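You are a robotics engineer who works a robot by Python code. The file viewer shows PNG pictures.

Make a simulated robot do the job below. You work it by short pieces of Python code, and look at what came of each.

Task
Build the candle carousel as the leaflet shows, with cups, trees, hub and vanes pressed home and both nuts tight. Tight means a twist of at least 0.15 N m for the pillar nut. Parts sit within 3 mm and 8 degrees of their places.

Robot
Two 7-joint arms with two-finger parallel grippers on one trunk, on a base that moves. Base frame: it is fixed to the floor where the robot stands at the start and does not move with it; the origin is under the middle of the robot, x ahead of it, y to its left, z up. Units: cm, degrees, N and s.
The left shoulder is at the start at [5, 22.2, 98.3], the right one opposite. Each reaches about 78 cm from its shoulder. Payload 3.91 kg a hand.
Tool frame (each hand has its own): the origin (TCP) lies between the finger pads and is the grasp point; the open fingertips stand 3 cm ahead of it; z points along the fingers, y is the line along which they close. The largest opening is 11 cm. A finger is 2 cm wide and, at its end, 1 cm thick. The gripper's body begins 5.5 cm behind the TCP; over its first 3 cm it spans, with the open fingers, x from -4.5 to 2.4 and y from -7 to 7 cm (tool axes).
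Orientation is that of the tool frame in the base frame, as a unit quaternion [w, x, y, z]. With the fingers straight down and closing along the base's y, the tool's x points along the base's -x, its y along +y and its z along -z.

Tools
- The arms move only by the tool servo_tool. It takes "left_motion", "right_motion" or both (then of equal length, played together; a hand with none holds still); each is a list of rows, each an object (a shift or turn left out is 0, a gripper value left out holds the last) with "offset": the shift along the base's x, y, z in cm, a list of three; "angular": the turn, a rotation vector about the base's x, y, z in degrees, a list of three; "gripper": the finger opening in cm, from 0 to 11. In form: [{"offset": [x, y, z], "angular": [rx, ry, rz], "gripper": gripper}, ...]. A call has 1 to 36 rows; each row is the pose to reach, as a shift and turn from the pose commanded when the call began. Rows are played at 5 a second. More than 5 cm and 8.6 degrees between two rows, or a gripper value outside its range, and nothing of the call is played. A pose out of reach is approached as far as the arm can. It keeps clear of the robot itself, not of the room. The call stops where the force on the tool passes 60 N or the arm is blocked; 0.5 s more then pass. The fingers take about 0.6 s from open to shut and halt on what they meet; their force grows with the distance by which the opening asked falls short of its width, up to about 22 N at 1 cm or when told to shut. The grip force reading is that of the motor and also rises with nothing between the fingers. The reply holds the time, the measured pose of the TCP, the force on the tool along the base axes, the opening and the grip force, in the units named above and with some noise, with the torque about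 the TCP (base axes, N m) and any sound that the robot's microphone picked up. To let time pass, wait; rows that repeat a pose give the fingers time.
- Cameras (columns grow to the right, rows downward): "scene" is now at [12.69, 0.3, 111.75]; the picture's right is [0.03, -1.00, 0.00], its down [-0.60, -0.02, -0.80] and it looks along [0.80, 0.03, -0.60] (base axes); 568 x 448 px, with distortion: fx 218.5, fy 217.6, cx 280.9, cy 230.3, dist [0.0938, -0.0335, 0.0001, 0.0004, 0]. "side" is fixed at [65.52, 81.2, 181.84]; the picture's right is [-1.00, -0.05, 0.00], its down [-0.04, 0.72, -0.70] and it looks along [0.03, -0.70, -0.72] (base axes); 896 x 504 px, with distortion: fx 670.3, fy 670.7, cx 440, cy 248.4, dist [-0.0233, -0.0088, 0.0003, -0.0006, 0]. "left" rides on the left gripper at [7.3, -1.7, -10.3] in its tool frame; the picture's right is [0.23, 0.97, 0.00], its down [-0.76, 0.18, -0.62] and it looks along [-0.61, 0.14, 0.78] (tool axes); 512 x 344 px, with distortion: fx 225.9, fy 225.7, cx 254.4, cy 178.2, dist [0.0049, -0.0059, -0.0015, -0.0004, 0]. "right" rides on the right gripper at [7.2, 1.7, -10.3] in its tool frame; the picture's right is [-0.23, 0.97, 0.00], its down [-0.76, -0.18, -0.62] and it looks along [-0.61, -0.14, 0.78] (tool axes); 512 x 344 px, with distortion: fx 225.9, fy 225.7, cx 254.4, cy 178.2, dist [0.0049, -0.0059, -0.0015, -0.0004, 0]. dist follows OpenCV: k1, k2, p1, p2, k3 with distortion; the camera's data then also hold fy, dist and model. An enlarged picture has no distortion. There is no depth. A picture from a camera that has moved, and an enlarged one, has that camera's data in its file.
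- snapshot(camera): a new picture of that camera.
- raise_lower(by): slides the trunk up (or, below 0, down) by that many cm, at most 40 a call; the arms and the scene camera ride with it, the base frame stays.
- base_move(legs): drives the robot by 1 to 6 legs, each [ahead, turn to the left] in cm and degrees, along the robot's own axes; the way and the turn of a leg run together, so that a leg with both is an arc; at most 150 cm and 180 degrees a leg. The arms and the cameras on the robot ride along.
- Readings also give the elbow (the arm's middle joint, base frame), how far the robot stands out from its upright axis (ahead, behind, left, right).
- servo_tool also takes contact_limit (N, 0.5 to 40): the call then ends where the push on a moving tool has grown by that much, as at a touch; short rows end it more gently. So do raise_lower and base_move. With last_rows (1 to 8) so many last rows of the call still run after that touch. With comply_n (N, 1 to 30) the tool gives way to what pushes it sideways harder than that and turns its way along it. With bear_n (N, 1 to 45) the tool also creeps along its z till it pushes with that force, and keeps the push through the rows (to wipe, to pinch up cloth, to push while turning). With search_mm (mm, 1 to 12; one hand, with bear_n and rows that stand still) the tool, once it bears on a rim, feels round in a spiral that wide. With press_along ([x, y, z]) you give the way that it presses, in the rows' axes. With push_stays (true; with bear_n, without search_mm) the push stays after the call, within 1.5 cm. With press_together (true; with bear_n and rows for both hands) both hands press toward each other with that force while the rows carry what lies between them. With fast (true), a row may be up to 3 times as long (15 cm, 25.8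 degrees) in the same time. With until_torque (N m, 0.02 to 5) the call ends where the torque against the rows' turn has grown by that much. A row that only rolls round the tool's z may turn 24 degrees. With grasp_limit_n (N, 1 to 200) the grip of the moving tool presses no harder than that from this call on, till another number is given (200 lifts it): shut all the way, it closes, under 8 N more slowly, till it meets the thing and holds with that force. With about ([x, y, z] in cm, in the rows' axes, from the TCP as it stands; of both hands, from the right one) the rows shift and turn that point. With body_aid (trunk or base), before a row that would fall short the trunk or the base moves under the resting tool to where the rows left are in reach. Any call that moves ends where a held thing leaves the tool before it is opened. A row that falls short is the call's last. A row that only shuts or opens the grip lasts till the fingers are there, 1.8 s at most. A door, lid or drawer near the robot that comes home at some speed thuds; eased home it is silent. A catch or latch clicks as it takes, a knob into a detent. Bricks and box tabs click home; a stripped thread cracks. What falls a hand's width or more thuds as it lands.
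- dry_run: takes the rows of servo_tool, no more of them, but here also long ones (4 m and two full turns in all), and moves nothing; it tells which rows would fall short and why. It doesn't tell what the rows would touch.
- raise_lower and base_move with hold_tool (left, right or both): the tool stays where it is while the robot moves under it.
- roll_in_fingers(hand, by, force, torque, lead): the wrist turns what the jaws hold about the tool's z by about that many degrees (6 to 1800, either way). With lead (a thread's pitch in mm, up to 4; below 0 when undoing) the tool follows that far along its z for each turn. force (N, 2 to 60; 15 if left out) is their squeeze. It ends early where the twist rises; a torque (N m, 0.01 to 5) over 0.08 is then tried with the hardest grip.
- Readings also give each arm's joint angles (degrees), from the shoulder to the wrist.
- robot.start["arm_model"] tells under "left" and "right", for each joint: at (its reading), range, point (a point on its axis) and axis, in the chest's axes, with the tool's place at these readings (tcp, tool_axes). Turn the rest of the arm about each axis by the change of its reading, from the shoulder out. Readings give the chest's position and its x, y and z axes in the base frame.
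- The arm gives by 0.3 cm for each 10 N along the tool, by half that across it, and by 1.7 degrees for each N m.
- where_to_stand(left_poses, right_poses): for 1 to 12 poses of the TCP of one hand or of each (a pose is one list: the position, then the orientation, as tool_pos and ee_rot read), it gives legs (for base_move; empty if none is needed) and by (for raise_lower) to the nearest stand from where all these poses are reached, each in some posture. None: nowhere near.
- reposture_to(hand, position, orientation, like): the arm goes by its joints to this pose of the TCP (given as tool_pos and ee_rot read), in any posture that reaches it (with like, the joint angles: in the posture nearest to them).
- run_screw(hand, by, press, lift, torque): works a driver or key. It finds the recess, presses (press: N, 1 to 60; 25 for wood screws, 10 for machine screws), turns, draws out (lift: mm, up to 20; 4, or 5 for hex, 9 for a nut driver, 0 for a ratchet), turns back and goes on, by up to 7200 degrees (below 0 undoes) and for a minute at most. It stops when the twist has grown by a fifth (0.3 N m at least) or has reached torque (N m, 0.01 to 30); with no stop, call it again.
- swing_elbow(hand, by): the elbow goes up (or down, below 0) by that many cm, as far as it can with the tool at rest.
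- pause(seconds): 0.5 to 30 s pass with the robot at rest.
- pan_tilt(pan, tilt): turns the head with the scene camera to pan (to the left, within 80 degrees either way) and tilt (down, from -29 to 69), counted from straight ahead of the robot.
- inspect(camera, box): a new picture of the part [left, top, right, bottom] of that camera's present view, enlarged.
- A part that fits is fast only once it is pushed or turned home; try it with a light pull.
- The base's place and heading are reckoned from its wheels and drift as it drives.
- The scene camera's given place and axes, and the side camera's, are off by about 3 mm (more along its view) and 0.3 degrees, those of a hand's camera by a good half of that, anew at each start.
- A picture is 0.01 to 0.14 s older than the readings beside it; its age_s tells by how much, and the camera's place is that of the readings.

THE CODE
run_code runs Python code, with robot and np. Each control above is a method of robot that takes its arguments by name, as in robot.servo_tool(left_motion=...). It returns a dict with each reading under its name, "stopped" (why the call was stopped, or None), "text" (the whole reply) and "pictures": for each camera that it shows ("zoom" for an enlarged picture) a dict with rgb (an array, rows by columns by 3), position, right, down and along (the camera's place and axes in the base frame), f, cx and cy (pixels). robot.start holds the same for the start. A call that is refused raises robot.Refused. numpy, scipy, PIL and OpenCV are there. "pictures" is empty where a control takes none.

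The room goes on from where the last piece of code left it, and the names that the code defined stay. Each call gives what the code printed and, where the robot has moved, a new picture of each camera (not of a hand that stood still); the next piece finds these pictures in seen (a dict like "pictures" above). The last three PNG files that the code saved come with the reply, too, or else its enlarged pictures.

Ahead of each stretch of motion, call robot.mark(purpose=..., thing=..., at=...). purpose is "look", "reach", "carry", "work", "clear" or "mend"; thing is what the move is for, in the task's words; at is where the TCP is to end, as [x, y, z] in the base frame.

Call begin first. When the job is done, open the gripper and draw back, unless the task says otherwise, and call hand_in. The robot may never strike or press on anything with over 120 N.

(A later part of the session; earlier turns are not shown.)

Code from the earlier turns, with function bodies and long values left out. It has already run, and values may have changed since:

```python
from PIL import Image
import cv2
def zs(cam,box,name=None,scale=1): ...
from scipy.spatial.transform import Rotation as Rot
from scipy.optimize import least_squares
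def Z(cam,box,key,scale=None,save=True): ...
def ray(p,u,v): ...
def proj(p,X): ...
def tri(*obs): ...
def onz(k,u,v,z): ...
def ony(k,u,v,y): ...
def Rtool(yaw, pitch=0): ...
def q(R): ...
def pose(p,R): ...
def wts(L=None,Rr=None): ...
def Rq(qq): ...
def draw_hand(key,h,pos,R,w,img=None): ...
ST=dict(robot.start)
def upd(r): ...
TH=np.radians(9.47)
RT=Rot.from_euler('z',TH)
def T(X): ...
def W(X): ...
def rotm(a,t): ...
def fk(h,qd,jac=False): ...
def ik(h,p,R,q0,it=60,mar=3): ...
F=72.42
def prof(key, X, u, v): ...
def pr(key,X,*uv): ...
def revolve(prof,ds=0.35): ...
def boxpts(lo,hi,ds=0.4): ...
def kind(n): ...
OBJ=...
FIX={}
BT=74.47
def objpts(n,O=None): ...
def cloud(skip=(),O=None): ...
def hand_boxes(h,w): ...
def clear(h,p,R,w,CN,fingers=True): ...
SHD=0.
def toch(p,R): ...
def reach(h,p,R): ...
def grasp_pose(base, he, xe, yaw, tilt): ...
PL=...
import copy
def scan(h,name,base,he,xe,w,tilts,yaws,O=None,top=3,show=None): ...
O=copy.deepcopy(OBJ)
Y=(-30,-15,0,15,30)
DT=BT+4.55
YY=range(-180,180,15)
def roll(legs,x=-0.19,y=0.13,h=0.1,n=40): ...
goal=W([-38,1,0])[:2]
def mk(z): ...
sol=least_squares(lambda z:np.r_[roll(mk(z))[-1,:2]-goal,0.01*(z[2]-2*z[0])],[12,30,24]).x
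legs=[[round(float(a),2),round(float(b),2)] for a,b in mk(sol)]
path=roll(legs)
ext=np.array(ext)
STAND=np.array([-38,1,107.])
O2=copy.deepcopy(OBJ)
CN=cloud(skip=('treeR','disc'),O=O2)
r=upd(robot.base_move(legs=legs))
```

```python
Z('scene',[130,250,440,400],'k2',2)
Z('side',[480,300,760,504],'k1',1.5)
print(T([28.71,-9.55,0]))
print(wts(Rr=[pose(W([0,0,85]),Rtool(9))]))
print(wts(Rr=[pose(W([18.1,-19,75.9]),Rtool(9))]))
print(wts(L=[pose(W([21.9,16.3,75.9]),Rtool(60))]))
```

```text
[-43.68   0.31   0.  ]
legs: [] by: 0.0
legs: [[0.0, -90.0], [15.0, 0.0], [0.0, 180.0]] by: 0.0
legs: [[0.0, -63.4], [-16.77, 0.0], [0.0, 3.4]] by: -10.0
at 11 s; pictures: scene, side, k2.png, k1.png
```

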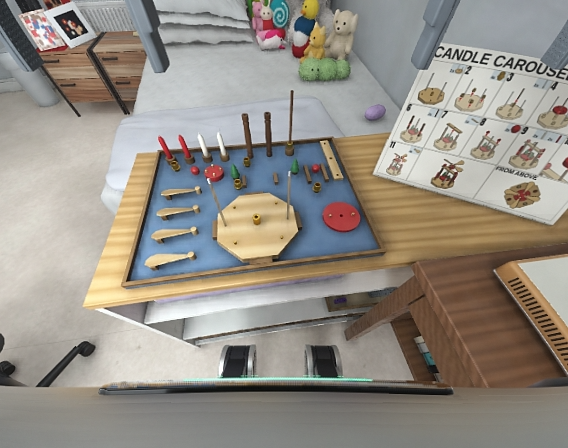

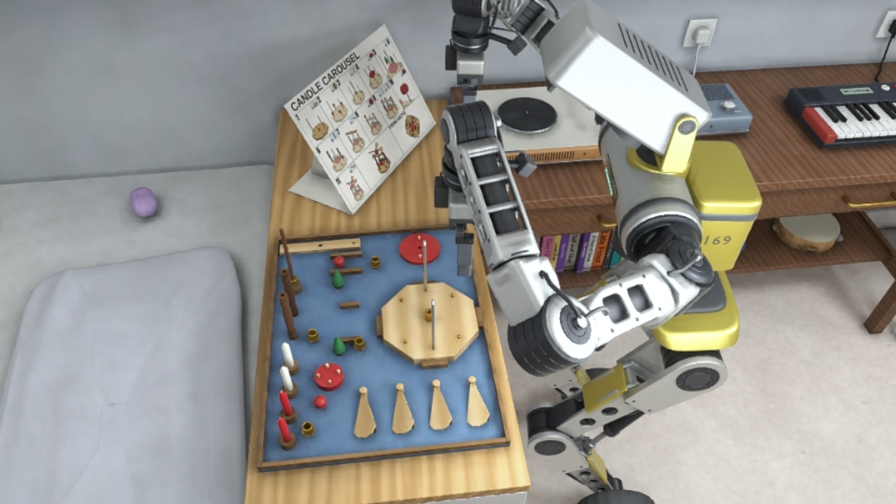

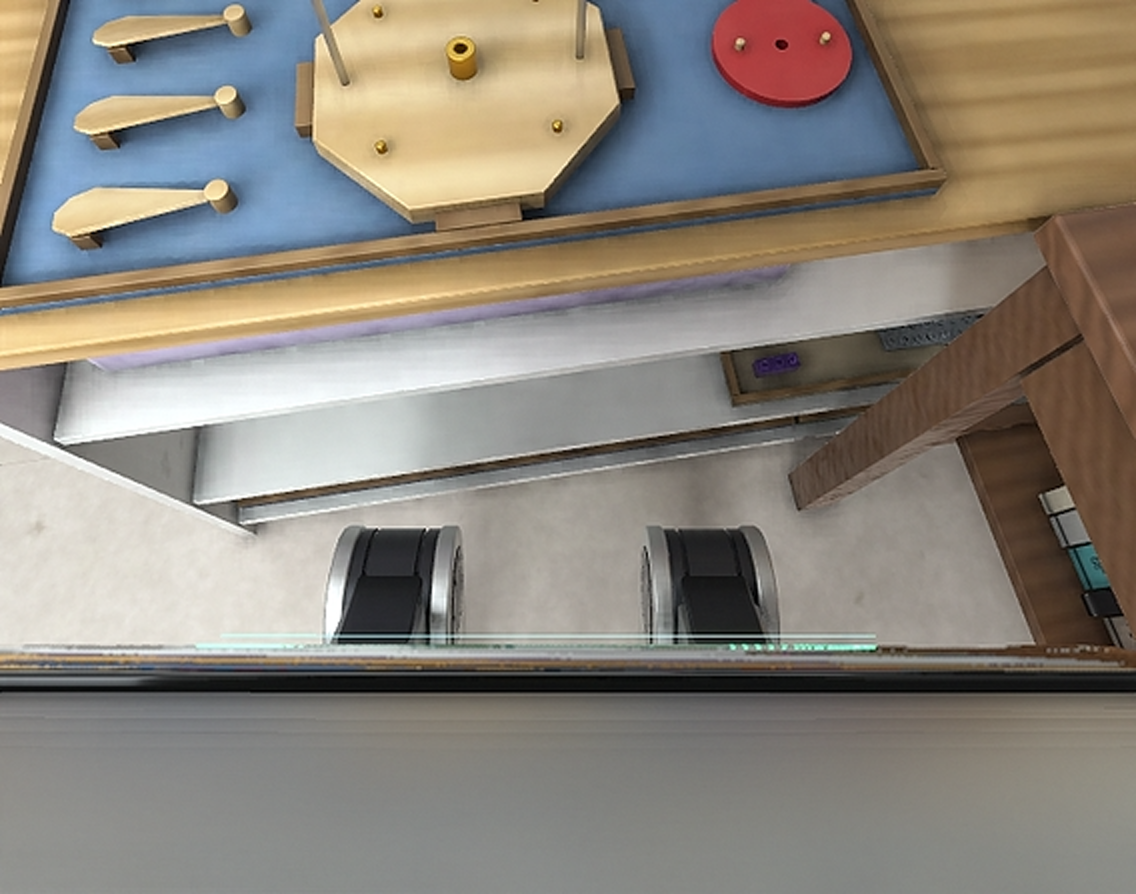

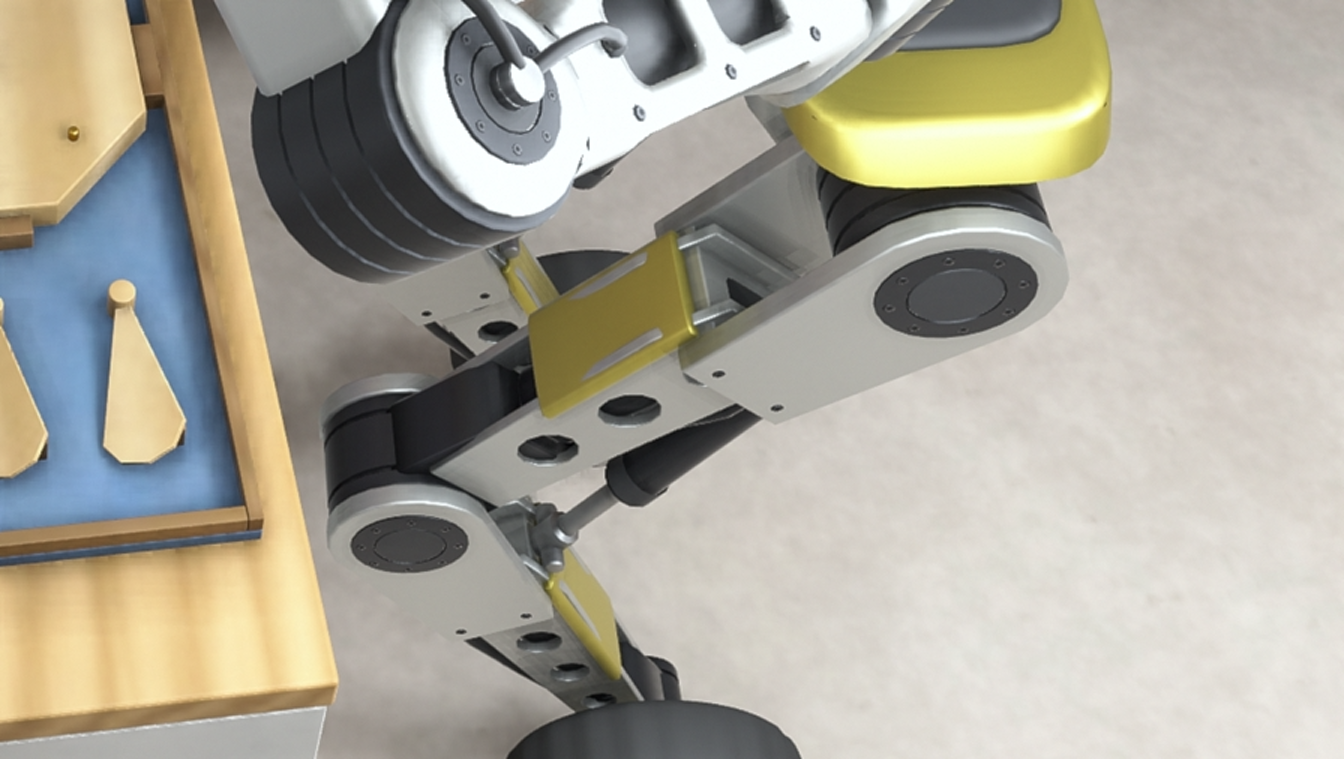

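```python
print('Lknee',T(tri(('k1',329,535),('k2',347,527))[0]))
for z in (16,20,24): print('Lwheel top inner',z,T(onz('k1',650,701,z)),'R wheel outer',T(onz('k1',590,251,z)))
print('board1 corner',[T(onz('k2',57,441,z)).round(1) for z in (44,47,50)])
print('foot',T(onz('k2',255,533,0)),'sideboard leg',T(onz('k2',799,509,0)),T(onz('k2',789,476,0)))
print('lowshelf',[T(onz('k2',1035,645,z)).round(1) for z in (10,15,20)])
```

```text
Lknee [-20.87  13.88  43.19]
Lwheel top inner 16 [-45.61  14.82  16.  ] R wheel outer [-51.86 -21.8   16.  ]
Lwheel top inner 20 [-44.33  16.49  20.  ] R wheel outer [-50.42 -19.25  20.  ]
Lwheel top inner 24 [-43.04  18.15  24.  ] R wheel outer [-48.99 -16.7   24.  ]
board1 corner [array([-11.3,  37.9,  44. ]), array([-12.2,  36.4,  47. ]), array([-13. ,  34.8,  50. ])]
foot [-13.72  34.41   0.  ] sideboard leg [-20.97 -34.6    0.  ] [-17.  -34.5   0. ]
lowshelf [array([-38.5, -53. ,  10. ]), array([-38.3, -50.6,  15. ]), array([-38. , -48.2,  20. ])]
at 11 s; pictures: none, as the robot has not moved
```

```python
robot.mark(purpose='reach',thing='candle cups on the tray',at=[67.5,14.5,111])
r=upd(robot.base_move(legs=[[0,8.4],[5,0]]));print(r['text']);print(T(r['chest position']))
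```

```text
t: 13.9
left_tool_pos: [61.99, 13.88, 111.13]
left_ee_rot: [0.0, -0.086, 0.996, -0.001]
left_wrist_force: [0.6, 0.5, 0.7]
left_torque: [0.02, -0.01, 0.02]
left_opening: 11.0
left_grasp_force: 0.0
left_joint angles: [113.7, 42.2, -73.7, 103.6, -62.9, 115.6, -109.7]
left_elbow: [47.77, 35.21, 116.96]
right_tool_pos: [67.22, -21.87, 111.68]
right_ee_rot: [0.0, -0.085, 0.996, -0.001]
right_wrist_force: [0.5, -0.4, -0.1]
right_torque: [-0.01, 0.03, 0.0]
right_opening: 11.01
right_grasp_force: 0.0
right_joint angles: [116.5, 45.3, -75.6, 104.8, -60.9, 115.6, -111.3]
right_elbow: [60.64, -46.59, 117.46]
trunk travel left (down, up): [-31.2, 17.0]
robot x, y, heading: [29.02, -9.28, 10.0]
stands out: [40.9, 29.3, 47.6, 48.7]
chest position: [29.01, -9.36, 107.09]
chest axes: [[0.9855, 0.1699, 0.0], [-0.1699, 0.9855, 0.0], [0.0, 0.0, 1.0]]
head pan, tilt: [0.1, 56.0]
stops so far: 2
stopped in leg 2: the robot was blocked (the scanner: something stands in the base's way); the commanded pose is now the measured one
[-43.36   0.45 107.09]
at 14 s; pictures: scene, right, left, side
```

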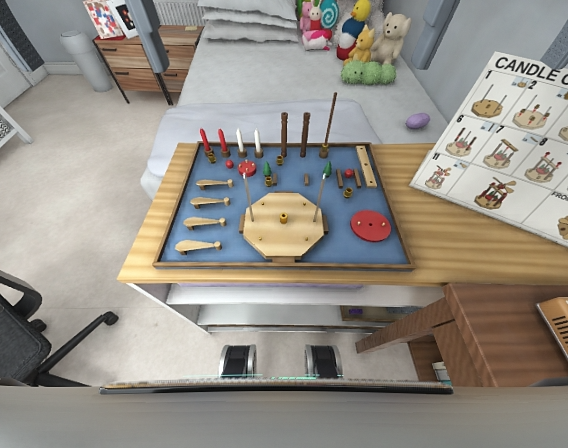

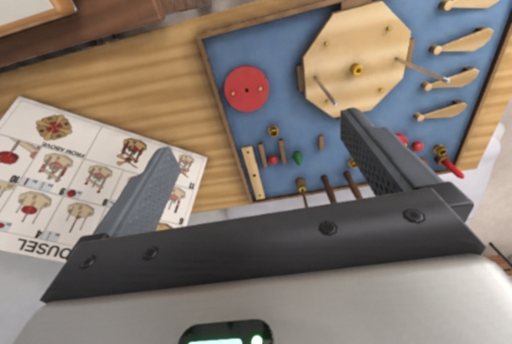

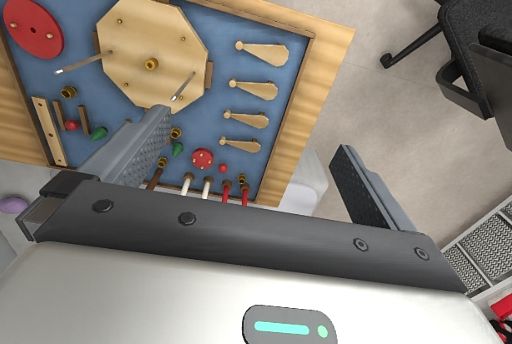

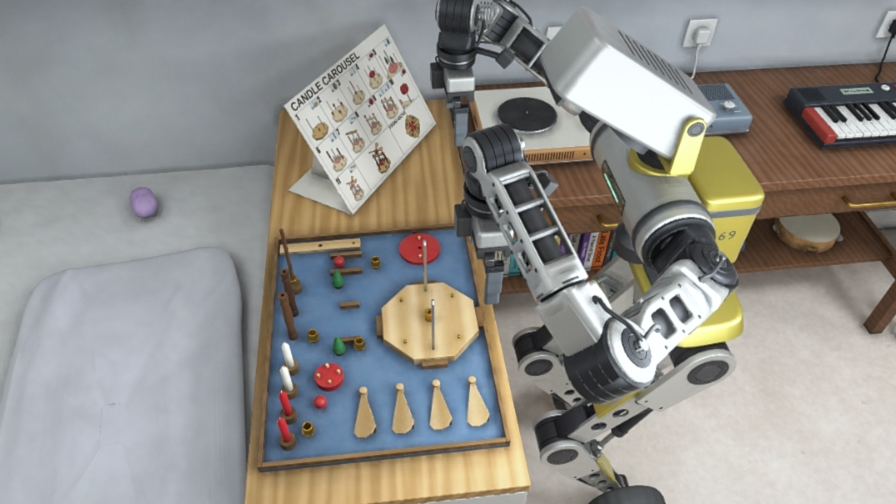

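```python
SIZE={'scene':(568,448),'side':(896,504),'left':(512,344),'right':(512,344)}
CORR={c:np.zeros(6) for c in SIZE}   # mount corrections in camera axes: shift cm, turn deg
def corrected(p,c=None):
    c=CORR[p['cam']] if c is None else c
    Rm=p['R0'];R2=Rm@Rot.from_rotvec(np.radians(c[3:])).as_matrix()
    o=dict(p);o['position']=p['pos0']+Rm@c[:3];o['right'],o['down'],o['along']=R2.T;return o
def prep(p,cam):
    p=dict(p);p['cam']=cam
    Rm=np.c_[p['right'],p['down'],p['along']];U,_,Vt=np.linalg.svd(Rm)
    p['R0']=RT.inv().as_matrix()@(U@Vt);p['pos0']=T(p['position']);return corrected(p)
def snap(cam): return prep(robot.snapshot(camera=cam)['pictures'][cam],cam)
def zoomat(cam,X,full=None,mag=6):
    full=full or snap(cam);uv=proj(full,X);w,h=SIZE[cam];bw,bh=w/mag,h/mag
    if not(0<uv[0]<w and 0<uv[1]<h) or (X-full['position'])@full['along']<0: return None
    x0=int(np.clip(uv[0]-bw/2,0,w-bw));y0=int(np.clip(uv[1]-bh/2,0,h-bh))
    return prep(robot.inspect(camera=cam,box=[x0,y0,x0+int(bw),y0+int(bh)])['pictures']['zoom'],cam)
def crop(p,X,half,out=360):
    # square crop, half cm round X, resampled to out px
    uv=proj(p,X);dist=(X-p['position'])@p['along'];hp=half*p['f']/dist;s=out/(2*hp)
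    M=np.array([[s,0,(out-1)/2-s*uv[0]],[0,s,(out-1)/2-s*uv[1]]])
    o=dict(p);o['rgb']=cv2.warpAffine(p['rgb'],M,(out,out),flags=cv2.INTER_CUBIC if s>0.7 else cv2.INTER_AREA,borderMode=cv2.BORDER_REPLICATE)
    o['f']=p['f']*s;o['cx']=p['cx']*s+M[0,2];o['cy']=p['cy']*s+M[1,2];o.pop('fy',None);return o
VP={'cup':[(0.7,0),(0.7,0.9),(1.19,0.93),(1.19,1.1),(0.9,1.1),(0.9,2.6),(0.72,2.6)],
'pin':[(0.3,0),(0.3,0.6),(0.2,0.7)],'sock':[(0.88,0),(0.88,2.25),(0.43,2.25)],'rodtop':[(0.275,-3),(0.275,-0.1),(0.2,0)],
'tree':[(0.83,0),(0.83,1.3),(1.3,1.3),(0.7,2.6),(1.02,2.6),(0.42,3.85),(0.74,3.85),(0.03,5.3)],
'nut':[(0.74,0),(0.74,0.35),(1.19,0.7),(1.19,1.45),(0.8,2.05),(0.02,2.2)],
'cand':[(0.68,2.0),(0.68,7.7),(0.25,8.6)],'piltop':[(0.72,-1.7),(0.89,-1.5),(0.89,0),(0.33,0)],'spintop':[(0.37,-3),(0.37,-0.1),(0.28,0)],
'disc':[(4.52,0),(4.52,0.8),(0.42,0.8)],'hub':[(2.69,0),(2.69,1.65)],'vane':[(0.7,0),(0.7,1.9)],'hole':[(0.35,0),(0.34,0)]}
def idmap(p,X,pr_,Rb=None):
    h,w=p['rgb'].shape[:2];S=2;im=np.zeros((h*S,w*S),np.uint8);a=np.linspace(0,2*np.pi,64,endpoint=False)
    def circ(r,z):
        c=np.c_[r*np.cos(a),r*np.sin(a),np.full(64,z)]
        if Rb is not None: c=Rb.apply(c)
        return np.round(((proj(p,c+X)+0.5)*S-0.5)*16).astype(np.int32)
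    k=1
    for (r0,z0),(r1,z1) in zip(pr_[:-1],pr_[1:]):
        k+=1
        if abs(z1-z0)<1e-6 and r1>r0: continue
        if abs(z1-z0)>1e-6:
            cv2.fillConvexPoly(im,cv2.convexHull(np.vstack([circ(r0,z0),circ(r1,z1)])),k*2,shift=4)
        if p['position'][2]>X[2]+z1: cv2.fillConvexPoly(im,cv2.convexHull(circ(r1,z1)),k*2+1,shift=4)
    return im[::S,::S] if False else im
def edges_of(im):
    E=[];Nn=[]
    for k in np.unique(im):
        if k==0: continue
        m=(im==k).astype(np.float32)
        if m.sum()<60: continue
        g=cv2.GaussianBlur(m,(0,0),2);gx=cv2.Sobel(g,cv2.CV_32F,1,0);gy=cv2.Sobel(g,cv2.CV_32F,0,1)
        for c in cv2.findContours(m.astype(np.uint8),cv2.RETR_LIST,cv2.CHAIN_APPROX_NONE)[0]:
            c=c[::5,0];n=np.c_[gx[c[:,1],c[:,0]],gy[c[:,1],c[:,0]]];l=np.linalg.norm(n,axis=1);ok=(l>0.3)&(c.min(1)>1)&(c.max(1)<im.shape[0]-2)
            E.append((c[ok]-0.5)/2);Nn.append(n[ok]/l[ok,None])
    return np.vstack(E),np.vstack(Nn)
def fit_shift(p,E,Nn,rad,sig=1.5):
    g=cv2.GaussianBlur(p['rgb'].astype(np.float32),(0,0),sig);gx=cv2.Sobel(g,cv2.CV_32F,1,0);gy=cv2.Sobel(g,cv2.CV_32F,0,1)
    h,w=gx.shape[:2];rad=int(rad);sc=np.zeros((2*rad+1,2*rad+1),np.float32);ang=np.round(np.arctan2(Nn[:,1],Nn[:,0])/np.pi*12).astype(int)%12
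    for k in np.unique(ang):
        t=k*np.pi/12;d=np.linalg.norm(gx*np.cos(t)+gy*np.sin(t),axis=2);e=np.linalg.norm(-gx*np.sin(t)+gy*np.cos(t),axis=2)
        m=np.pad(np.sqrt(np.maximum(d-0.7*e,0)),rad)
        for x,y in np.round(E[ang==k]).astype(int):
            if 0<=x<w and 0<=y<h: sc+=m[y:y+2*rad+1,x:x+2*rad+1]
    sc=cv2.GaussianBlur(sc,(0,0),1);iy,ix=np.unravel_index(sc.argmax(),sc.shape)
    return np.array([ix-rad,iy-rad],float),float(sc.max()/len(E))
def locate(z,X,shape,rad=0.7,half=None,Rb=None,out=240,show=True,zmin=None):
    pr_=VP[shape] if isinstance(shape,str) else shape
    zs_=[a[1] for a in pr_];mid=np.array([0,0,(min(zs_)+max(zs_))/2]);
    if isinstance(shape,str) and shape.endswith('top'): mid=np.array([0,0,-0.5])
    Xm=X+mid;half=half or max(max(a[0] for a in pr_),(max(zs_)-min(zs_))/2)+rad+0.2
    c=crop(z,Xm,half,out);E,Nn=edges_of(idmap(c,X,pr_,Rb))
    if isinstance(shape,str) and shape in('rodtop','spintop','piltop','cand'):
        lo=proj(c,X+[0,0,min(zs_)]);r=pr_[0][0]*out/(2*half)*1.25;k=np.linalg.norm(E-lo,axis=1)>r;E,Nn=E[k],Nn[k]
    sh,sc=fit_shift(c,E,Nn,rad*out/(2*half));uv=proj(c,Xm)+sh
    im=c['rgb'].copy()
    for x,y in np.round(E[::2]+sh).astype(int):
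        if 0<=x<out and 0<=y<out: im[y,x]=(255,0,255)
    cc={k:v for k,v in c.items() if k!='rgb'}
    return dict(p=cc,uv=uv,mid=mid,sc=sc,im=im,cam=z['cam'],sh=sh*2*half/out)
def sheet(ims,name='sheet.png',cols=6,labels=None):
    s=max(i.shape[0] for i in ims);cols=min(cols,len(ims));rows=-(-len(ims)//cols);S=np.zeros((rows*s,cols*s,3),np.uint8)
    for i,im in enumerate(ims):
        im=im.copy()
        if labels: cv2.putText(im,labels[i],(2,13),0,0.45,(255,255,0),1,cv2.LINE_AA)
        S[i//cols*s:i//cols*s+im.shape[0],i%cols*s:i%cols*s+im.shape[1]]=im
    Image.fromarray(S).save(name)
FE={'pin'+k:['pin',v.copy()] for k,v in PL.items()}
FE['sock']=['sock',np.array([0,0,BT])];FE['rodL']=['rodtop',np.array([0,7.55,89.35])];FE['rodR']=['rodtop',np.array([0,-7.55,89.35])]
for n in ('cupL','cupF','cupM','cupR','treeL','treeR','nutL','nutR','hub','disc','vane1','vane2','vane3','vane4','candR1','candR2','candW1','candW2'): FE[n]=[kind(n),OBJ[n][0].copy()]
FE['pilL']=['piltop',OBJ['pilL'][0]+[0,0,13.2]];FE['pilR']=['piltop',OBJ['pilR'][0]+[0,0,13.2]];FE['spin']=['spintop',OBJ['spin'][0]+[0,0,18.1]]
def survey(cam,names,rad=0.9,out=160):
    full=snap(cam);res={}
    for n in names:
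        sh,X=FE[n];z=zoomat(cam,X+[0,0,1 if sh not in('rodtop','piltop','spintop','cand') else (4 if sh=='cand' else 0)],full,mag=6 if cam in('scene','side') else 4)
        if z is None: continue
        res[n]=locate(z,X,sh,rad,out=out)
    return res
sv={}
sv['scene']=survey('scene',list(FE));sheet([o['im'] for o in sv['scene'].values()],'a.png',7,list(sv['scene']))
sv['side']=survey('side',list(FE),0.5);sheet([o['im'] for o in sv['side'].values()],'b.png',7,list(sv['side']))
for c in sv: print(c,{k:v['sh'].round(2).tolist() for k,v in sv[c].items()})
```

```text
scene {'pinFL': [-0.07, 0.2], 'pinFR': [-0.02, 0.22], 'pinNL': [-0.11, 0.24], 'pinNR': [-0.04, 0.27], 'sock': [-0.08, 0.25], 'rodL': [-0.1, 0.1], 'rodR': [0.03, 0.13], 'cupL': [-0.15, 0.12], 'cupF': [-0.09, 0.15], 'cupM': [-0.06, 0.18], 'cupR': [-0.03, 0.21], 'treeL': [-0.09, 0.09], 'treeR': [-0.05, 0.14], 'nutL': [-0.11, 0.06], 'nutR': [0.0, 0.17], 'hub': [-0.14, 0.09], 'disc': [-0.07, 0.28], 'vane1': [-0.13, 0.15], 'vane2': [-0.13, 0.18], 'vane3': [-0.13, 0.18], 'vane4': [-0.15, 0.26], 'candR1': [-0.16, -0.06], 'candR2': [-0.16, -0.06], 'candW1': [-0.11, 0.0], 'candW2': [-0.11, 0.0], 'pilL': [-0.07, 0.12], 'pilR': [-0.02, 0.15], 'spin': [0.0, 0.0]}
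side {'pinFL': [0.0, -0.21], 'pinFR': [0.01, -0.17], 'pinNL': [-0.01, -0.2], 'pinNR': [0.0, -0.14], 'sock': [0.0, -0.11], 'rodL': [0.0, 0.44], 'rodR': [0.0, -0.11], 'cupL': [-0.05, -0.15], 'cupF': [-0.05, -0.12], 'cupM': [-0.02, -0.15], 'cupR': [0.0, -0.02], 'treeL': [0.0, -0.17], 'treeR': [-0.04, -0.08], 'nutL': [-0.07, -0.24], 'nutR': [0.0, -0.07], 'hub': [-0.04, -0.17], 'disc': [0.0, 0.0], 'vane1': [-0.08, -0.14], 'vane2': [-0.06, -0.16], 'vane3': [-0.08, -0.19], 'vane4': [-0.08, -0.19], 'candR1': [-0.1, -0.25], 'candR2': [-0.05, -0.2], 'candW1': [-0.05, -0.2], 'candW2': [-0.05, -0.2], 'pilL': [0.0, -0.06], 'pilR': [-0.02, -0.06], 'spin': [-0.03, -0.11]}
at 14 s; pictures: a.png, b.png
```

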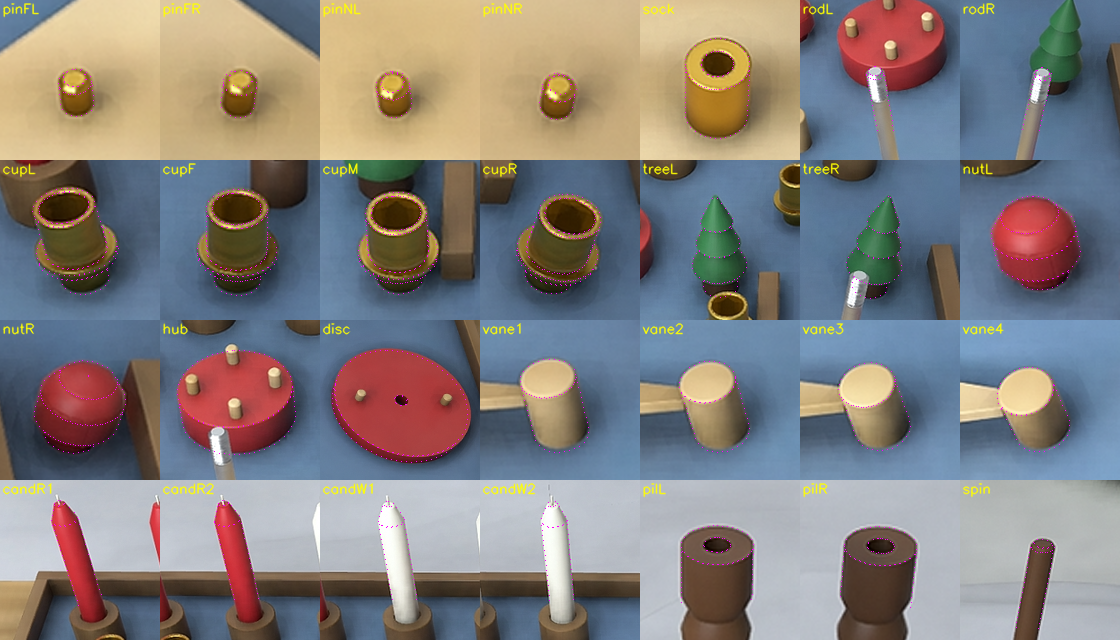

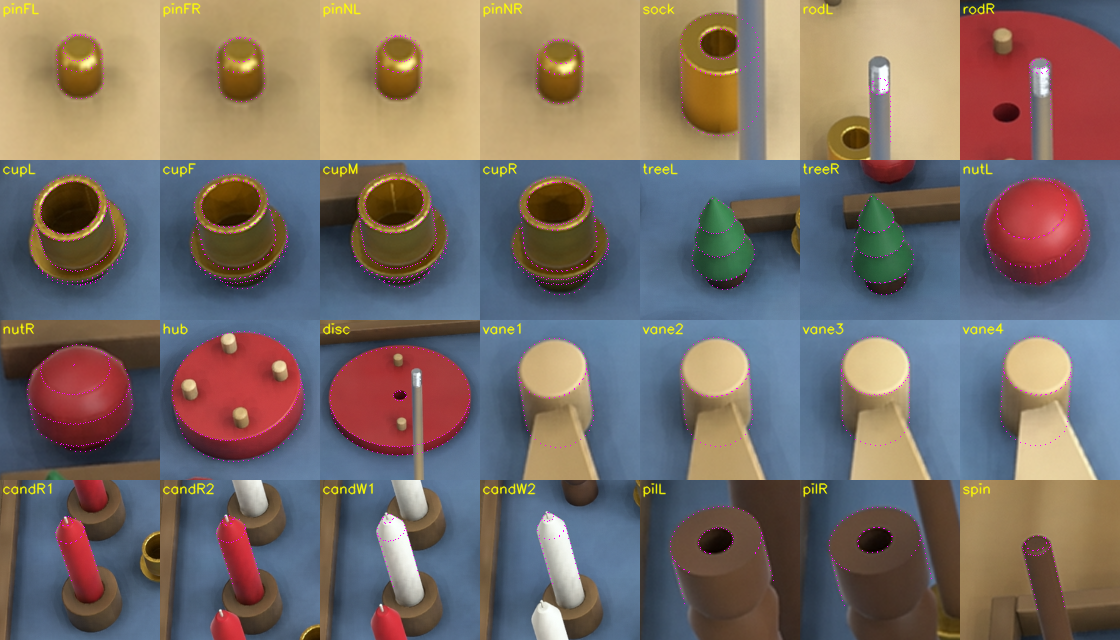

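```python
nl=['pinFL','pinFR','pinNL','pinNR','sock','rodL','rodR','cupL','cupF','cupM','cupR','treeL','treeR','nutL','nutR','hub','disc','vane1','vane2','vane3','vane4']
sv['left']=survey('left',nl);sheet([o['im'] for o in sv['left'].values()],'a.png',7,list(sv['left']))
nr=['pinFL','pinFR','pinNL','pinNR','sock','rodL','rodR','cupL','cupM','cupR','treeR','nutR','disc','vane1','vane2','vane3','vane4']
sv['right']=survey('right',nr);sheet([o['im'] for o in sv['right'].values()],'b.png',7,list(sv['right']))
for c in ('left','right'): print(c,{k:v['sh'].round(2).tolist() for k,v in sv[c].items()})
```

```text
left {'pinFL': [-0.18, -0.42], 'pinFR': [-0.29, -0.49], 'pinNL': [-0.16, -0.54], 'pinNR': [-0.29, -0.62], 'sock': [-0.19, -0.56], 'rodL': [0.1, -0.81], 'rodR': [0.32, -0.78], 'cupL': [-0.03, -0.21], 'cupF': [-0.15, -0.27], 'cupM': [-0.18, -0.36], 'cupR': [-0.27, -0.45], 'treeL': [-0.14, -0.28], 'treeR': [-0.23, -0.33], 'nutL': [-0.09, -0.2], 'nutR': [-0.29, -0.37], 'hub': [-0.09, -0.24], 'disc': [-0.14, -0.42], 'vane1': [-0.08, -0.28], 'vane2': [-0.08, -0.36], 'vane3': [-0.1, -0.41], 'vane4': [-0.08, -0.51]}
right {'pinFL': [-0.02, -0.29], 'pinFR': [-0.13, -0.34], 'pinNL': [0.09, -0.49], 'pinNR': [-0.04, -0.54], 'sock': [-0.03, -0.44], 'rodL': [0.16, -0.29], 'rodR': [-0.03, -0.32], 'cupL': [-0.06, -0.03], 'cupM': [-0.03, -0.21], 'cupR': [-0.21, -0.36], 'treeR': [-0.19, -0.23], 'nutR': [-0.17, -0.26], 'disc': [-0.21, -0.56], 'vane1': [-0.03, -0.13], 'vane2': [0.03, -0.2], 'vane3': [0.08, -0.28], 'vane4': [0.15, -0.41]}
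at 14 s; pictures: a.png, b.png
```

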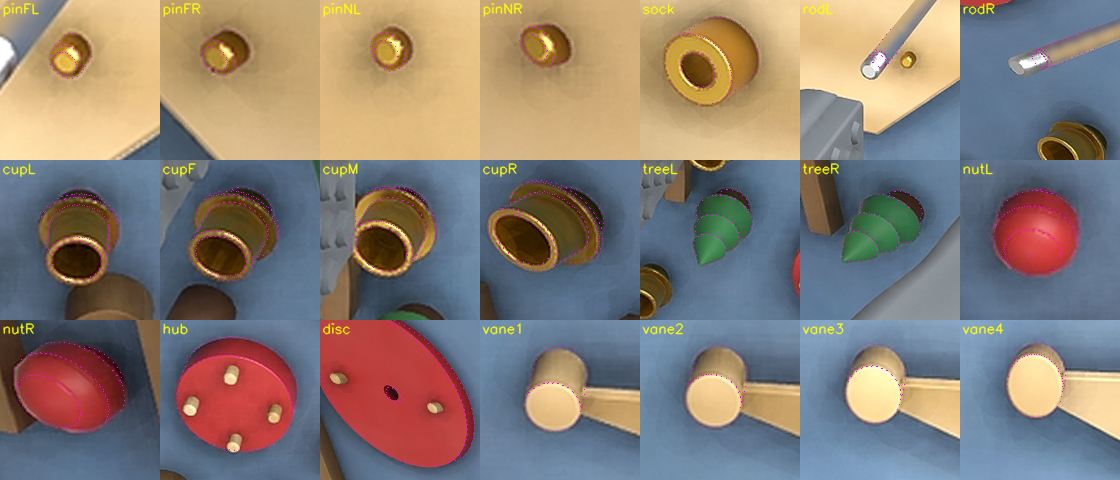

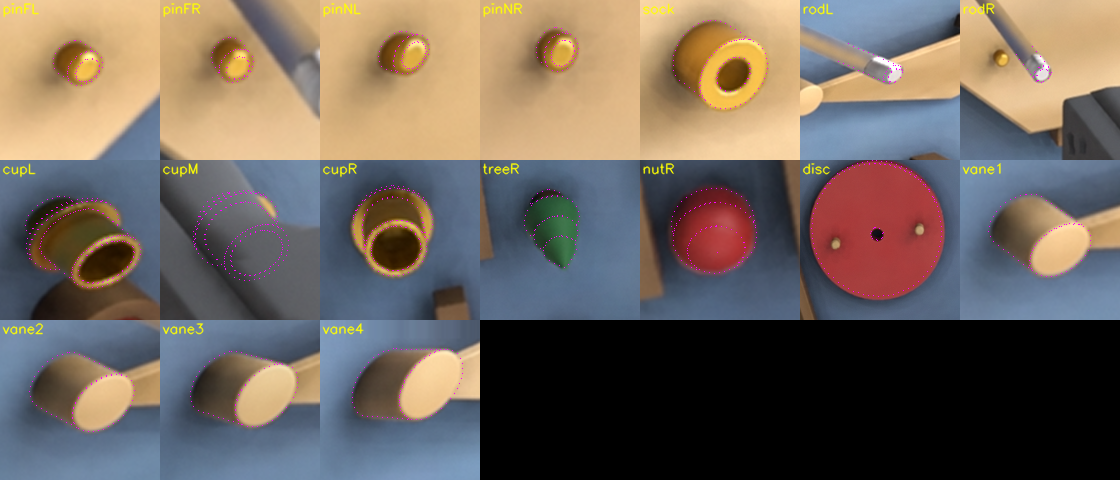

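```python
OBS=[]
bad={('side','rodL'),('left','rodR'),('right','cupM'),('left','disc')}
for c in sv:
    for n,o in sv[c].items():
        if (c,n) not in bad: OBS.append(dict(n=n,cam=c,p=o['p'],uv=o['uv'],mid=o['mid'],view=c+'0'))
PRI={'scene':(0.3,0.3),'side':(0.8,0.6),'left':(0.17,0.17),'right':(0.17,0.17)}
FLOORP=['cupL','cupF','cupM','cupR','treeL','treeR','nutL','nutR','hub','disc','vane1','vane2','vane3','vane4'];BASEP=['pinFL','pinFR','pinNL','pinNR','sock']
def bundle(verbose=True,vsig=(0.03,0.04)):
    global F,BT
    names=sorted({o['n'] for o in OBS});cams=list(SIZE);ni={n:i for i,n in enumerate(names)}
    views=sorted({o['view'] for o in OBS if o['cam']!='side'});vi={v:i for i,v in enumerate(views)}
    x0=np.r_[np.concatenate([CORR[c] for c in cams]),F,BT,np.concatenate([FE[n][1] for n in names]),np.zeros(6*len(views))]
    R0=np.array([o['p']['R0'] for o in OBS]);p0=np.array([o['p']['pos0'] for o in OBS]);ci=np.array([cams.index(o['cam']) for o in OBS]);fi=np.array([ni[o['n']] for o in OBS])
    vv=np.array([vi.get(o['view'],-1) for o in OBS]);mid=np.array([o['mid'] for o in OBS])
    xy=np.array([[(o['uv'][0]-o['p']['cx'])/o['p']['f'],(o['uv'][1]-o['p']['cy'])/o['p']['f']] for o in OBS])
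    X0_=np.array([FE[n][1] for n in names]);nf=3*len(names)
    def res(x,raw=False):
        C=x[:24].reshape(4,6);X=x[26:26+nf].reshape(-1,3);V=np.vstack([x[26+nf:].reshape(-1,6),np.zeros(6)])
        c=C[ci]+V[vv];d=np.einsum('nji,nj->ni',R0,X[fi]+mid-p0)-c[:,:3];d=Rot.from_rotvec(np.radians(c[:,3:])).inv().apply(d)
        e=(d[:,:2]/d[:,2:]-xy)*d[:,2:]**2/np.linalg.norm(d,axis=1,keepdims=True)
        if raw: return e
        r=[(e/0.03).ravel()]
        for i,cn in enumerate(cams): r.append(C[i]/np.repeat(PRI[cn],3))
        r.append((V[:-1]/np.repeat(vsig,3)).ravel())
        r.append([(X[ni[n],2]-x[24])/0.04 for n in FLOORP if n in ni]);r.append([(X[ni[n],2]-x[25])/0.02 for n in BASEP if n in ni])
        r.append(((X-X0_)/3).ravel())
        return np.concatenate(r)
    s=least_squares(res,x0,loss='soft_l1',f_scale=2.5);x=s.x
    for i,c in enumerate(cams): CORR[c]=x[6*i:6*i+6]
    F,BT=x[24:26]
    for n,X in zip(names,x[26:26+nf].reshape(-1,3)): FE[n][1]=X
    e=res(x,True);cov=np.linalg.inv(s.jac.T@s.jac)
    if verbose:
        print('F %.2f BT %.2f rms %.3f'%(F,BT,np.sqrt((e**2).mean())),'sd sock',np.sqrt(np.diag(cov))[26+3*ni['sock']:29+3*ni['sock']])
        for c in cams: print(c,CORR[c])
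        print('views',{v:x[26+nf+6*i:32+nf+6*i].round(2).tolist() for v,i in list(vi.items())[-3:]})
        print('outliers',[(o['view'],o['n'],ee.round(2).tolist()) for o,ee in zip(OBS,e) if np.abs(ee).max()>0.08])
bundle()
for n in FE: print(n,FE[n][1])
```

```text
F 72.69 BT 74.78 rms 0.025 sd sock [0.15 0.13 0.24]
scene [ 0.06  0.18 -0.01  0.14  0.04  0.06]
side [-0.12 -0.14 -0.28 -0.    0.29  0.  ]
left [-0.07  0.23 -0.05  0.17  0.09  0.18]
right [ 0.05 -0.17  0.1  -0.08  0.17 -0.09]
views {'left0': [-0.0, 0.01, -0.0, 0.01, 0.0, 0.01], 'right0': [0.0, -0.0, 0.0, -0.0, 0.01, -0.01], 'scene0': [0.0, 0.0, -0.0, 0.0, 0.0, 0.0]}
outliers [('left0', 'rodL', [-0.14, 0.24])]
pinFL [ 4.78  5.25 74.78]
pinFR [ 4.72 -5.38 74.78]
pinNL [-5.86  5.28 74.79]
pinNR [-5.91 -5.33 74.79]
sock [-0.59 -0.02 74.77]
rodL [-0.55  7.52 89.54]
rodR [-0.56 -7.57 89.61]
cupL [23.49 21.72 72.66]
cupF [22.86  1.12 72.67]
cupM [13.71  4.16 72.67]
cupR [  9.43 -17.42  72.68]
treeL [17.8   4.74 72.72]
treeR [ 17.74 -12.72  72.69]
nutL [21.43 16.2  72.72]
nutR [ 17.49 -18.93  72.72]
hub [19.75 10.8  72.71]
disc [ -0.69 -21.35  72.69]
vane1 [13.43 14.95 72.66]
vane2 [ 6.61 14.97 72.67]
vane3 [-0.21 15.   72.69]
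vane4 [-7.03 15.04 72.68]
candR1 [27.12 23.38 72.79]
candR2 [27.08 18.18 72.79]
candW1 [27.06 12.97 72.75]
candW2 [27.05  7.74 72.77]
pilL [27.02 -0.16 85.78]
pilR [27.   -6.19 85.76]
spin [ 26.97 -12.71  90.77]
at 14 s; pictures: none, as the robot has not moved
```

```python
from scipy.spatial.transform import Slerp
from scipy.ndimage import gaussian_filter1d
FIX0={k:v.copy() for k,v in FIX.items()}
PLACED=set()
def sync():
    global STAND,SHD
    d=FE['sock'][1]-np.array([0,0,74.47])
    for k in FIX0: FIX[k]=FIX0[k]+d
    for n in OBJ:
        if n in PLACED: continue
        if n in FE: OBJ[n][0]=np.r_[FE[n][1][:2],F]
    if 'beam' not in PLACED: OBJ['beam'][0]=np.r_[BEAM0,F]
    STAND=T(ST['chest position']);SHD=np.degrees(np.arctan2(ST['chest axes'][0][1],ST['chest axes'][0][0])-TH)
BEAM0=np.array([21.65,-24.75]);sync()
def cur(h): return T(ST[h+'_tool_pos']),RT.inv()*Rq(ST[h+'_ee_rot'])
GW={'left':11.,'right':11.}
HELD={'left':None,'right':None}   # name, points in tool frame
def densify(h,wps,start=None,rnd=1.6):
    p0,R0=start or cur(h);w0=GW[h];Ps=[p0];Rs=[R0];Ws=[w0]
    for wp in wps:
        p,R=np.array(wp[0],float),wp[1];w=wp[2] if len(wp)>2 and wp[2] is not None else Ws[-1]
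        rv=(R*Rs[-1].inv()).as_rotvec();n=max(1,int(np.ceil(max(np.linalg.norm(p-Ps[-1]),np.degrees(np.linalg.norm(rv))*0.55)/0.2)))
        pa,Ra,wa=Ps[-1],Rs[-1],Ws[-1]
        for t in np.arange(1,n+1)/n: Ps.append(pa+(p-pa)*t);Rs.append(Rot.from_rotvec(rv*t)*Ra);Ws.append(wa+(w-wa)*t)
    Q=np.array([r.as_quat() for r in Rs])
    for i in range(1,len(Q)):
        if Q[i]@Q[i-1]<0: Q[i]*=-1
    A=np.c_[np.array(Ps),Q]
    if len(wps)>1 and rnd>0:
        k=min(len(A)-1,int(4*rnd/0.2));B=np.vstack([2*A[0]-A[k:0:-1],A,2*A[-1]-A[-2:-k-2:-1]]);A=gaussian_filter1d(B,rnd/0.2,axis=0,mode='nearest')[k:k+len(Ps)]
        A[0,:3]=Ps[0];A[-1,:3]=Ps[-1];A[-1,3:]=Q[-1]
    return A[:,:3],Rot.from_quat(A[:,3:]),np.array(Ws)
def timed(Ps,Rs,Ws,v=4.0,acc=1.0,v0=0.5,v1=0.4,n=None):
    ds=np.maximum(np.linalg.norm(np.diff(Ps,axis=0),axis=1),np.degrees((Rs[1:]*Rs[:-1].inv()).magnitude())*0.5)+1e-6
    s=np.r_[0,np.cumsum(ds)];sm=(s[1:]+s[:-1])/2;vv=np.minimum(v,np.minimum(np.sqrt(v0**2+2*acc*sm),np.sqrt(v1**2+2*acc*(s[-1]-sm))))
    t=np.r_[0,np.cumsum(ds/vv)];n=n or max(1,int(np.ceil(t[-1])));ti=np.linspace(0,t[-1],n+1)[1:];idx=np.interp(ti,t,np.arange(len(t)))
    ar=np.arange(len(t));Pn=np.stack([np.interp(idx,ar,Ps[:,i]) for i in range(3)],1)
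    return Pn,Slerp(ar,Rs)(np.clip(idx,0,len(t)-1)),np.interp(idx,ar,Ws)
def mkrows(h,Pn,Rn,Wn=None,start=None):
    p0,R0=start or cur(h);rows=[]
    for i in range(len(Pn)):
        r={'offset':RT.apply(Pn[i]-p0).round(3).tolist(),'angular':np.degrees(RT.apply((Rn[i]*R0.inv()).as_rotvec())).round(3).tolist()}
        if Wn is not None: r['gripper']=round(float(Wn[i]),2)
        rows.append(r)
    return rows
from scipy.spatial import cKDTree
def check(h,Ps,Rs,Ws,skip=(),step=4,arm=True):
    hd=HELD[h];CN=cloud(skip=tuple(skip)+tuple(x[0] for x in HELD.values() if x));tree=cKDTree(CN[0]);out={'f':(9,),'b':(9,),'held':(9,),'arm':(9,)}
    qd=np.array(ST[h+'_joint angles']);emax=0
    for i in list(range(0,len(Ps),step))+[len(Ps)-1]:
        w=ST[h+'_opening'] if hd else Ws[i];f,b=clear(h,Ps[i],Rs[i],w,CN);fr=round(i/max(1,len(Ps)-1),2)
        if f[0]<out['f'][0]: out['f']=f+(fr,)
        if b[0]<out['b'][0]: out['b']=b+(fr,)
        if hd and 0.08<fr:
            d,j=tree.query(Rs[i].apply(hd[1])+Ps[i]);k=d.argmin()
            if d[k]<out['held'][0]: out['held']=(round(float(d[k]),2),str(CN[1][j[k]]),fr)
        if arm and (i%(3*step)==0 or i==len(Ps)-1):
            qd,e,pts=ik(h,*toch(Ps[i],Rs[i]),qd,it=25,mar=0);emax=max(emax,e);pw=Rot.from_euler('z',SHD,degrees=True).apply(pts)+STAND
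            d,j=tree.query(np.linspace(pw[3],pw[5],12));k=d.argmin()
            if d[k]-5<out['arm'][0]: out['arm']=(round(float(d[k]-5),1),str(CN[1][j[k]]),fr)
    return out,round(emax,2),qd.round(0).tolist()
def brief(r,h):
    p,R=cur(h);z=R.apply([0,0,1]);y=R.apply([0,1,0])
    print('t',r['t'],h,'pos',p,'yaw %.1f tilt %.1f roll %.1f'%(np.degrees(np.arctan2(-y[0],y[1])),np.degrees(np.arcsin(z@np.cross(y,[0,0,1]))),np.degrees(np.arcsin(y[2]))),'F',RT.inv().apply(r[h+'_wrist_force']).round(1),'M',RT.inv().apply(r[h+'_torque']),'open',r[h+'_opening'],'grip',r[h+'_grasp_force'],'q',np.round(r[h+'_joint angles']).astype(int).tolist(),'chest',T(r['chest position']))
    ex=[l for l in r['text'].split('\n') if not any(l.startswith(k) for k in('t:','left_','right_','trunk travel','robot x','stands out','chest','head pan','stops so far'))]
    if ex: print('   >>',' | '.join(ex))
def plan(h,wps,skip=(),rnd=1.6,dry=True,**kw):
    D=densify(h,wps,rnd=rnd);print('check',*check(h,*D,skip=skip));Tn=timed(*D,**kw);print('rows',len(Tn[0]))
    if dry:
        k=max(1,-(-len(Tn[0])//36));ii=list(range(len(Tn[0])-1,-1,-k))[::-1]
        print('dry:',robot.dry_run(**{h+'_motion':mkrows(h,Tn[0][ii],Tn[1][ii])})['text'][:500])
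    return Tn
def play(h,Tn,grip=None,**kw):
    Pn,Rn,Wn=Tn;grip=(HELD[h] is None) if grip is None else grip;n=len(Pn);start=None;i=0;parts=-(-n//36);m=-(-n//parts)
    while i<n:
        j=min(n,i+m);r=upd(robot.servo_tool(**{h+'_motion':mkrows(h,Pn[i:j],Rn[i:j],Wn[i:j] if grip else None,start)},**kw))
        if r['stopped']: break
        start=(Pn[j-1],Rn[j-1]);i=j
    if grip: GW[h]=float(Wn[j-1])
    brief(r,h);print('   miss',cur(h)[0]-Pn[-1],np.degrees((cur(h)[1]*Rn[-1].inv()).as_rotvec()));return r
def mark(pu,th,p): robot.mark(purpose=pu,thing=th,at=[round(float(a),1) for a in W(p)])
UP=np.array([0,0,1.])
g,Rg=grasp_pose(OBJ['cupR'][0],1.3,0,0,0)
Tn=plan('right',[(g+[-1,0,10],Rg,4),(g+3.5*UP,Rg,3.8)])
```

```text
check {'f': (2.42, 'tip', 'cupR', 1.0), 'b': (4, '', '', 0.0), 'held': (9,), 'arm': (9,)} 0.0 [83.0, 33.0, -94.0, 76.0, -94.0, 81.0, -135.0]
rows 13
dry: every row is in reach
at 14 s; pictures: scene, side
```

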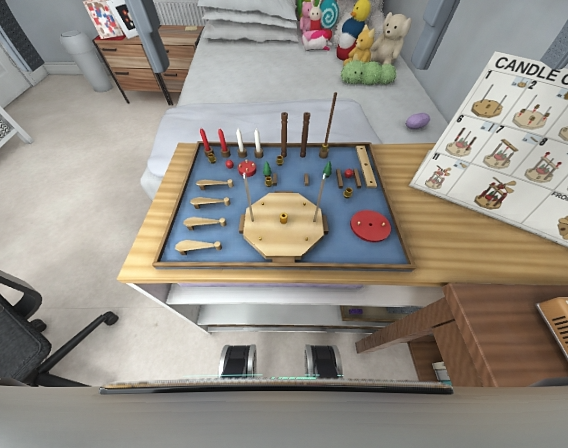

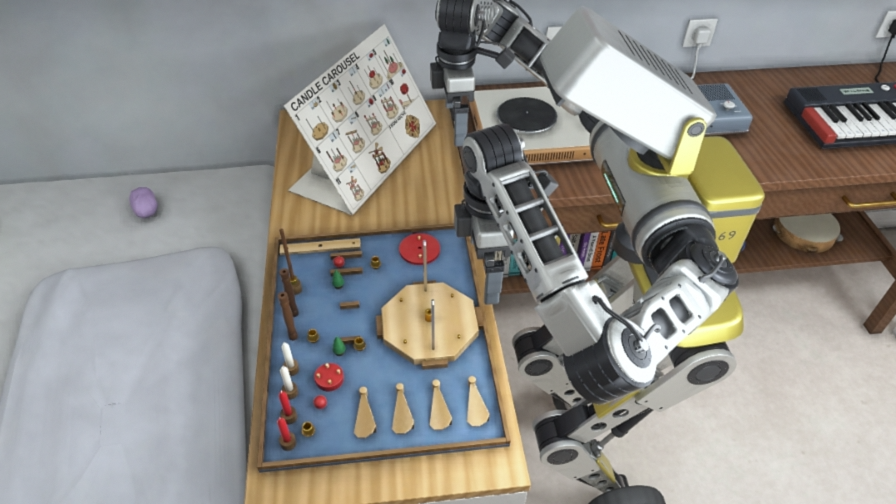

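```python
mark('reach','candle cup',g)
r=play('right',Tn)
VN=[0]
def addview(cam,names,rad=0.5,out=160,name='a.png',add=True):
    VN[0]+=1;s=survey(cam,names,rad,out);sheet([o['im'] for o in s.values()],name,8,list(s))
    print(cam,{k:(v['sh'].round(2).tolist(),round(v['sc'],1)) for k,v in s.items()})
    if add:
        for n,o in s.items(): OBS.append(dict(n=n,cam=cam,p=o['p'],uv=o['uv'],mid=o['mid'],view=cam+str(VN[0])))
    return s
s=addview('right',['cupR','pinFR','pinFL','treeR','nutR','cupM'])
```

```text
t 17.1 right pos [  9.48 -17.35  80.37] yaw 0.2 tilt 0.1 roll 0.1 F [-0.4  0.2 -0.5] M [0.   0.01 0.01] open 3.81 grip 0.1 q [88, 32, -101, 76, -89, 77, -136] chest [-43.52   0.31 107.16]
   >> right joints allow a turn about the tool's z of: [310.0, -30.0]
   miss [ 0.04  0.07 -0.12] [ 0.1  -0.12  0.17]
right {'cupR': ([0.38, 0.35], 0.9), 'pinFR': ([0.08, 0.04], 7.8), 'treeR': ([0.04, -0.04], 2.5), 'nutR': ([0.02, 0.09], 6.4)}
at 17 s; pictures: scene, right, side, a.png
```

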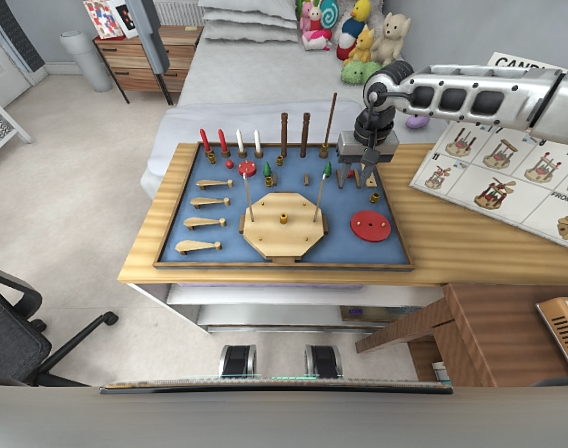

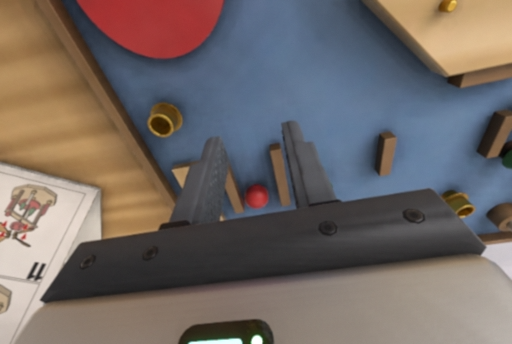

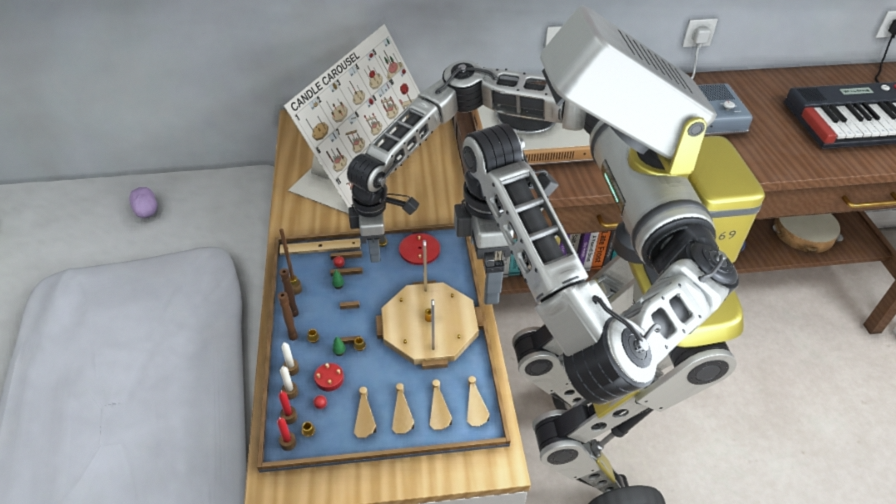

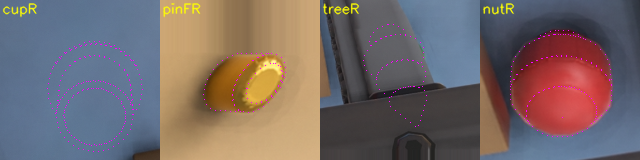

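```python
OBS[:]=[o for o in OBS if not(o['view']=='right1' and o['n'] in('cupR','treeR','pinFR'))]
fr=snap('right');o_,d_=ray(fr,163,124);X=o_+d_*(F+2.6-o_[2])/d_[2];print(X)
for o in OBS:
    if o['n']=='cupR': o['n']='cupR_old'
FE['cupR_old']=['cup',FE['cupR'][1].copy()];FLOORP.append('cupR_old')
FE['cupR'][1]=np.r_[X[:2],F]
s=survey('right',['cupR'],0.6)
OBS.append(dict(n='cupR',cam='right',p=s['cupR']['p'],uv=s['cupR']['uv'],mid=s['cupR']['mid'],view='right1'));sheet([s['cupR']['im']],'b.png')
s=addview('scene',[n for n in FE if n not in('cupR_old','nutR')],0.5,out=140)
z=zoomat('scene',np.array([14,-22,74.]),mag=5);Image.fromarray(z['rgb']).save('c.png')
```

```text
[  7.66 -23.69  75.29]
scene {'pinFL': ([-0.02, 0.02], 10.2), 'pinFR': ([0.0, 0.02], 10.1), 'pinNL': ([-0.03, 0.0], 10.2), 'pinNR': ([-0.02, 0.0], 9.6), 'sock': ([-0.03, 0.03], 12.3), 'rodL': ([0.03, -0.06], 8.6), 'rodR': ([0.0, 0.03], 8.7), 'cupL': ([0.0, 0.03], 10.2), 'cupF': ([0.0, 0.03], 9.6), 'cupM': ([0.0, 0.0], 11.5), 'cupR': ([0.34, 0.03], 9.2), 'treeL': ([0.0, 0.0], 7.9), 'treeR': ([0.0, -0.05], 6.8), 'nutL': ([0.0, 0.03], 6.7), 'hub': ([0.0, 0.0], 9.9), 'disc': ([0.0, 0.0], 10.8), 'vane1': ([0.0, 0.02], 9.6), 'vane2': ([0.0, 0.02], 10.2), 'vane3': ([0.0, 0.02], 10.9), 'vane4': ([0.0, 0.0], 11.1), 'candR1': ([0.0, 0.06], 11.8), 'candR2': ([0.0, 0.0], 11.4), 'candW1': ([0.0, 0.06], 9.0), 'candW2': ([0.0, 0.06], 8.9), 'pilL': ([0.0, 0.02], 12.5), 'pilR': ([-0.02, 0.02], 12.5), 'spin': ([0.0, 0.0], 12.8)}
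at 17 s; pictures: b.png, a.png, c.png
```

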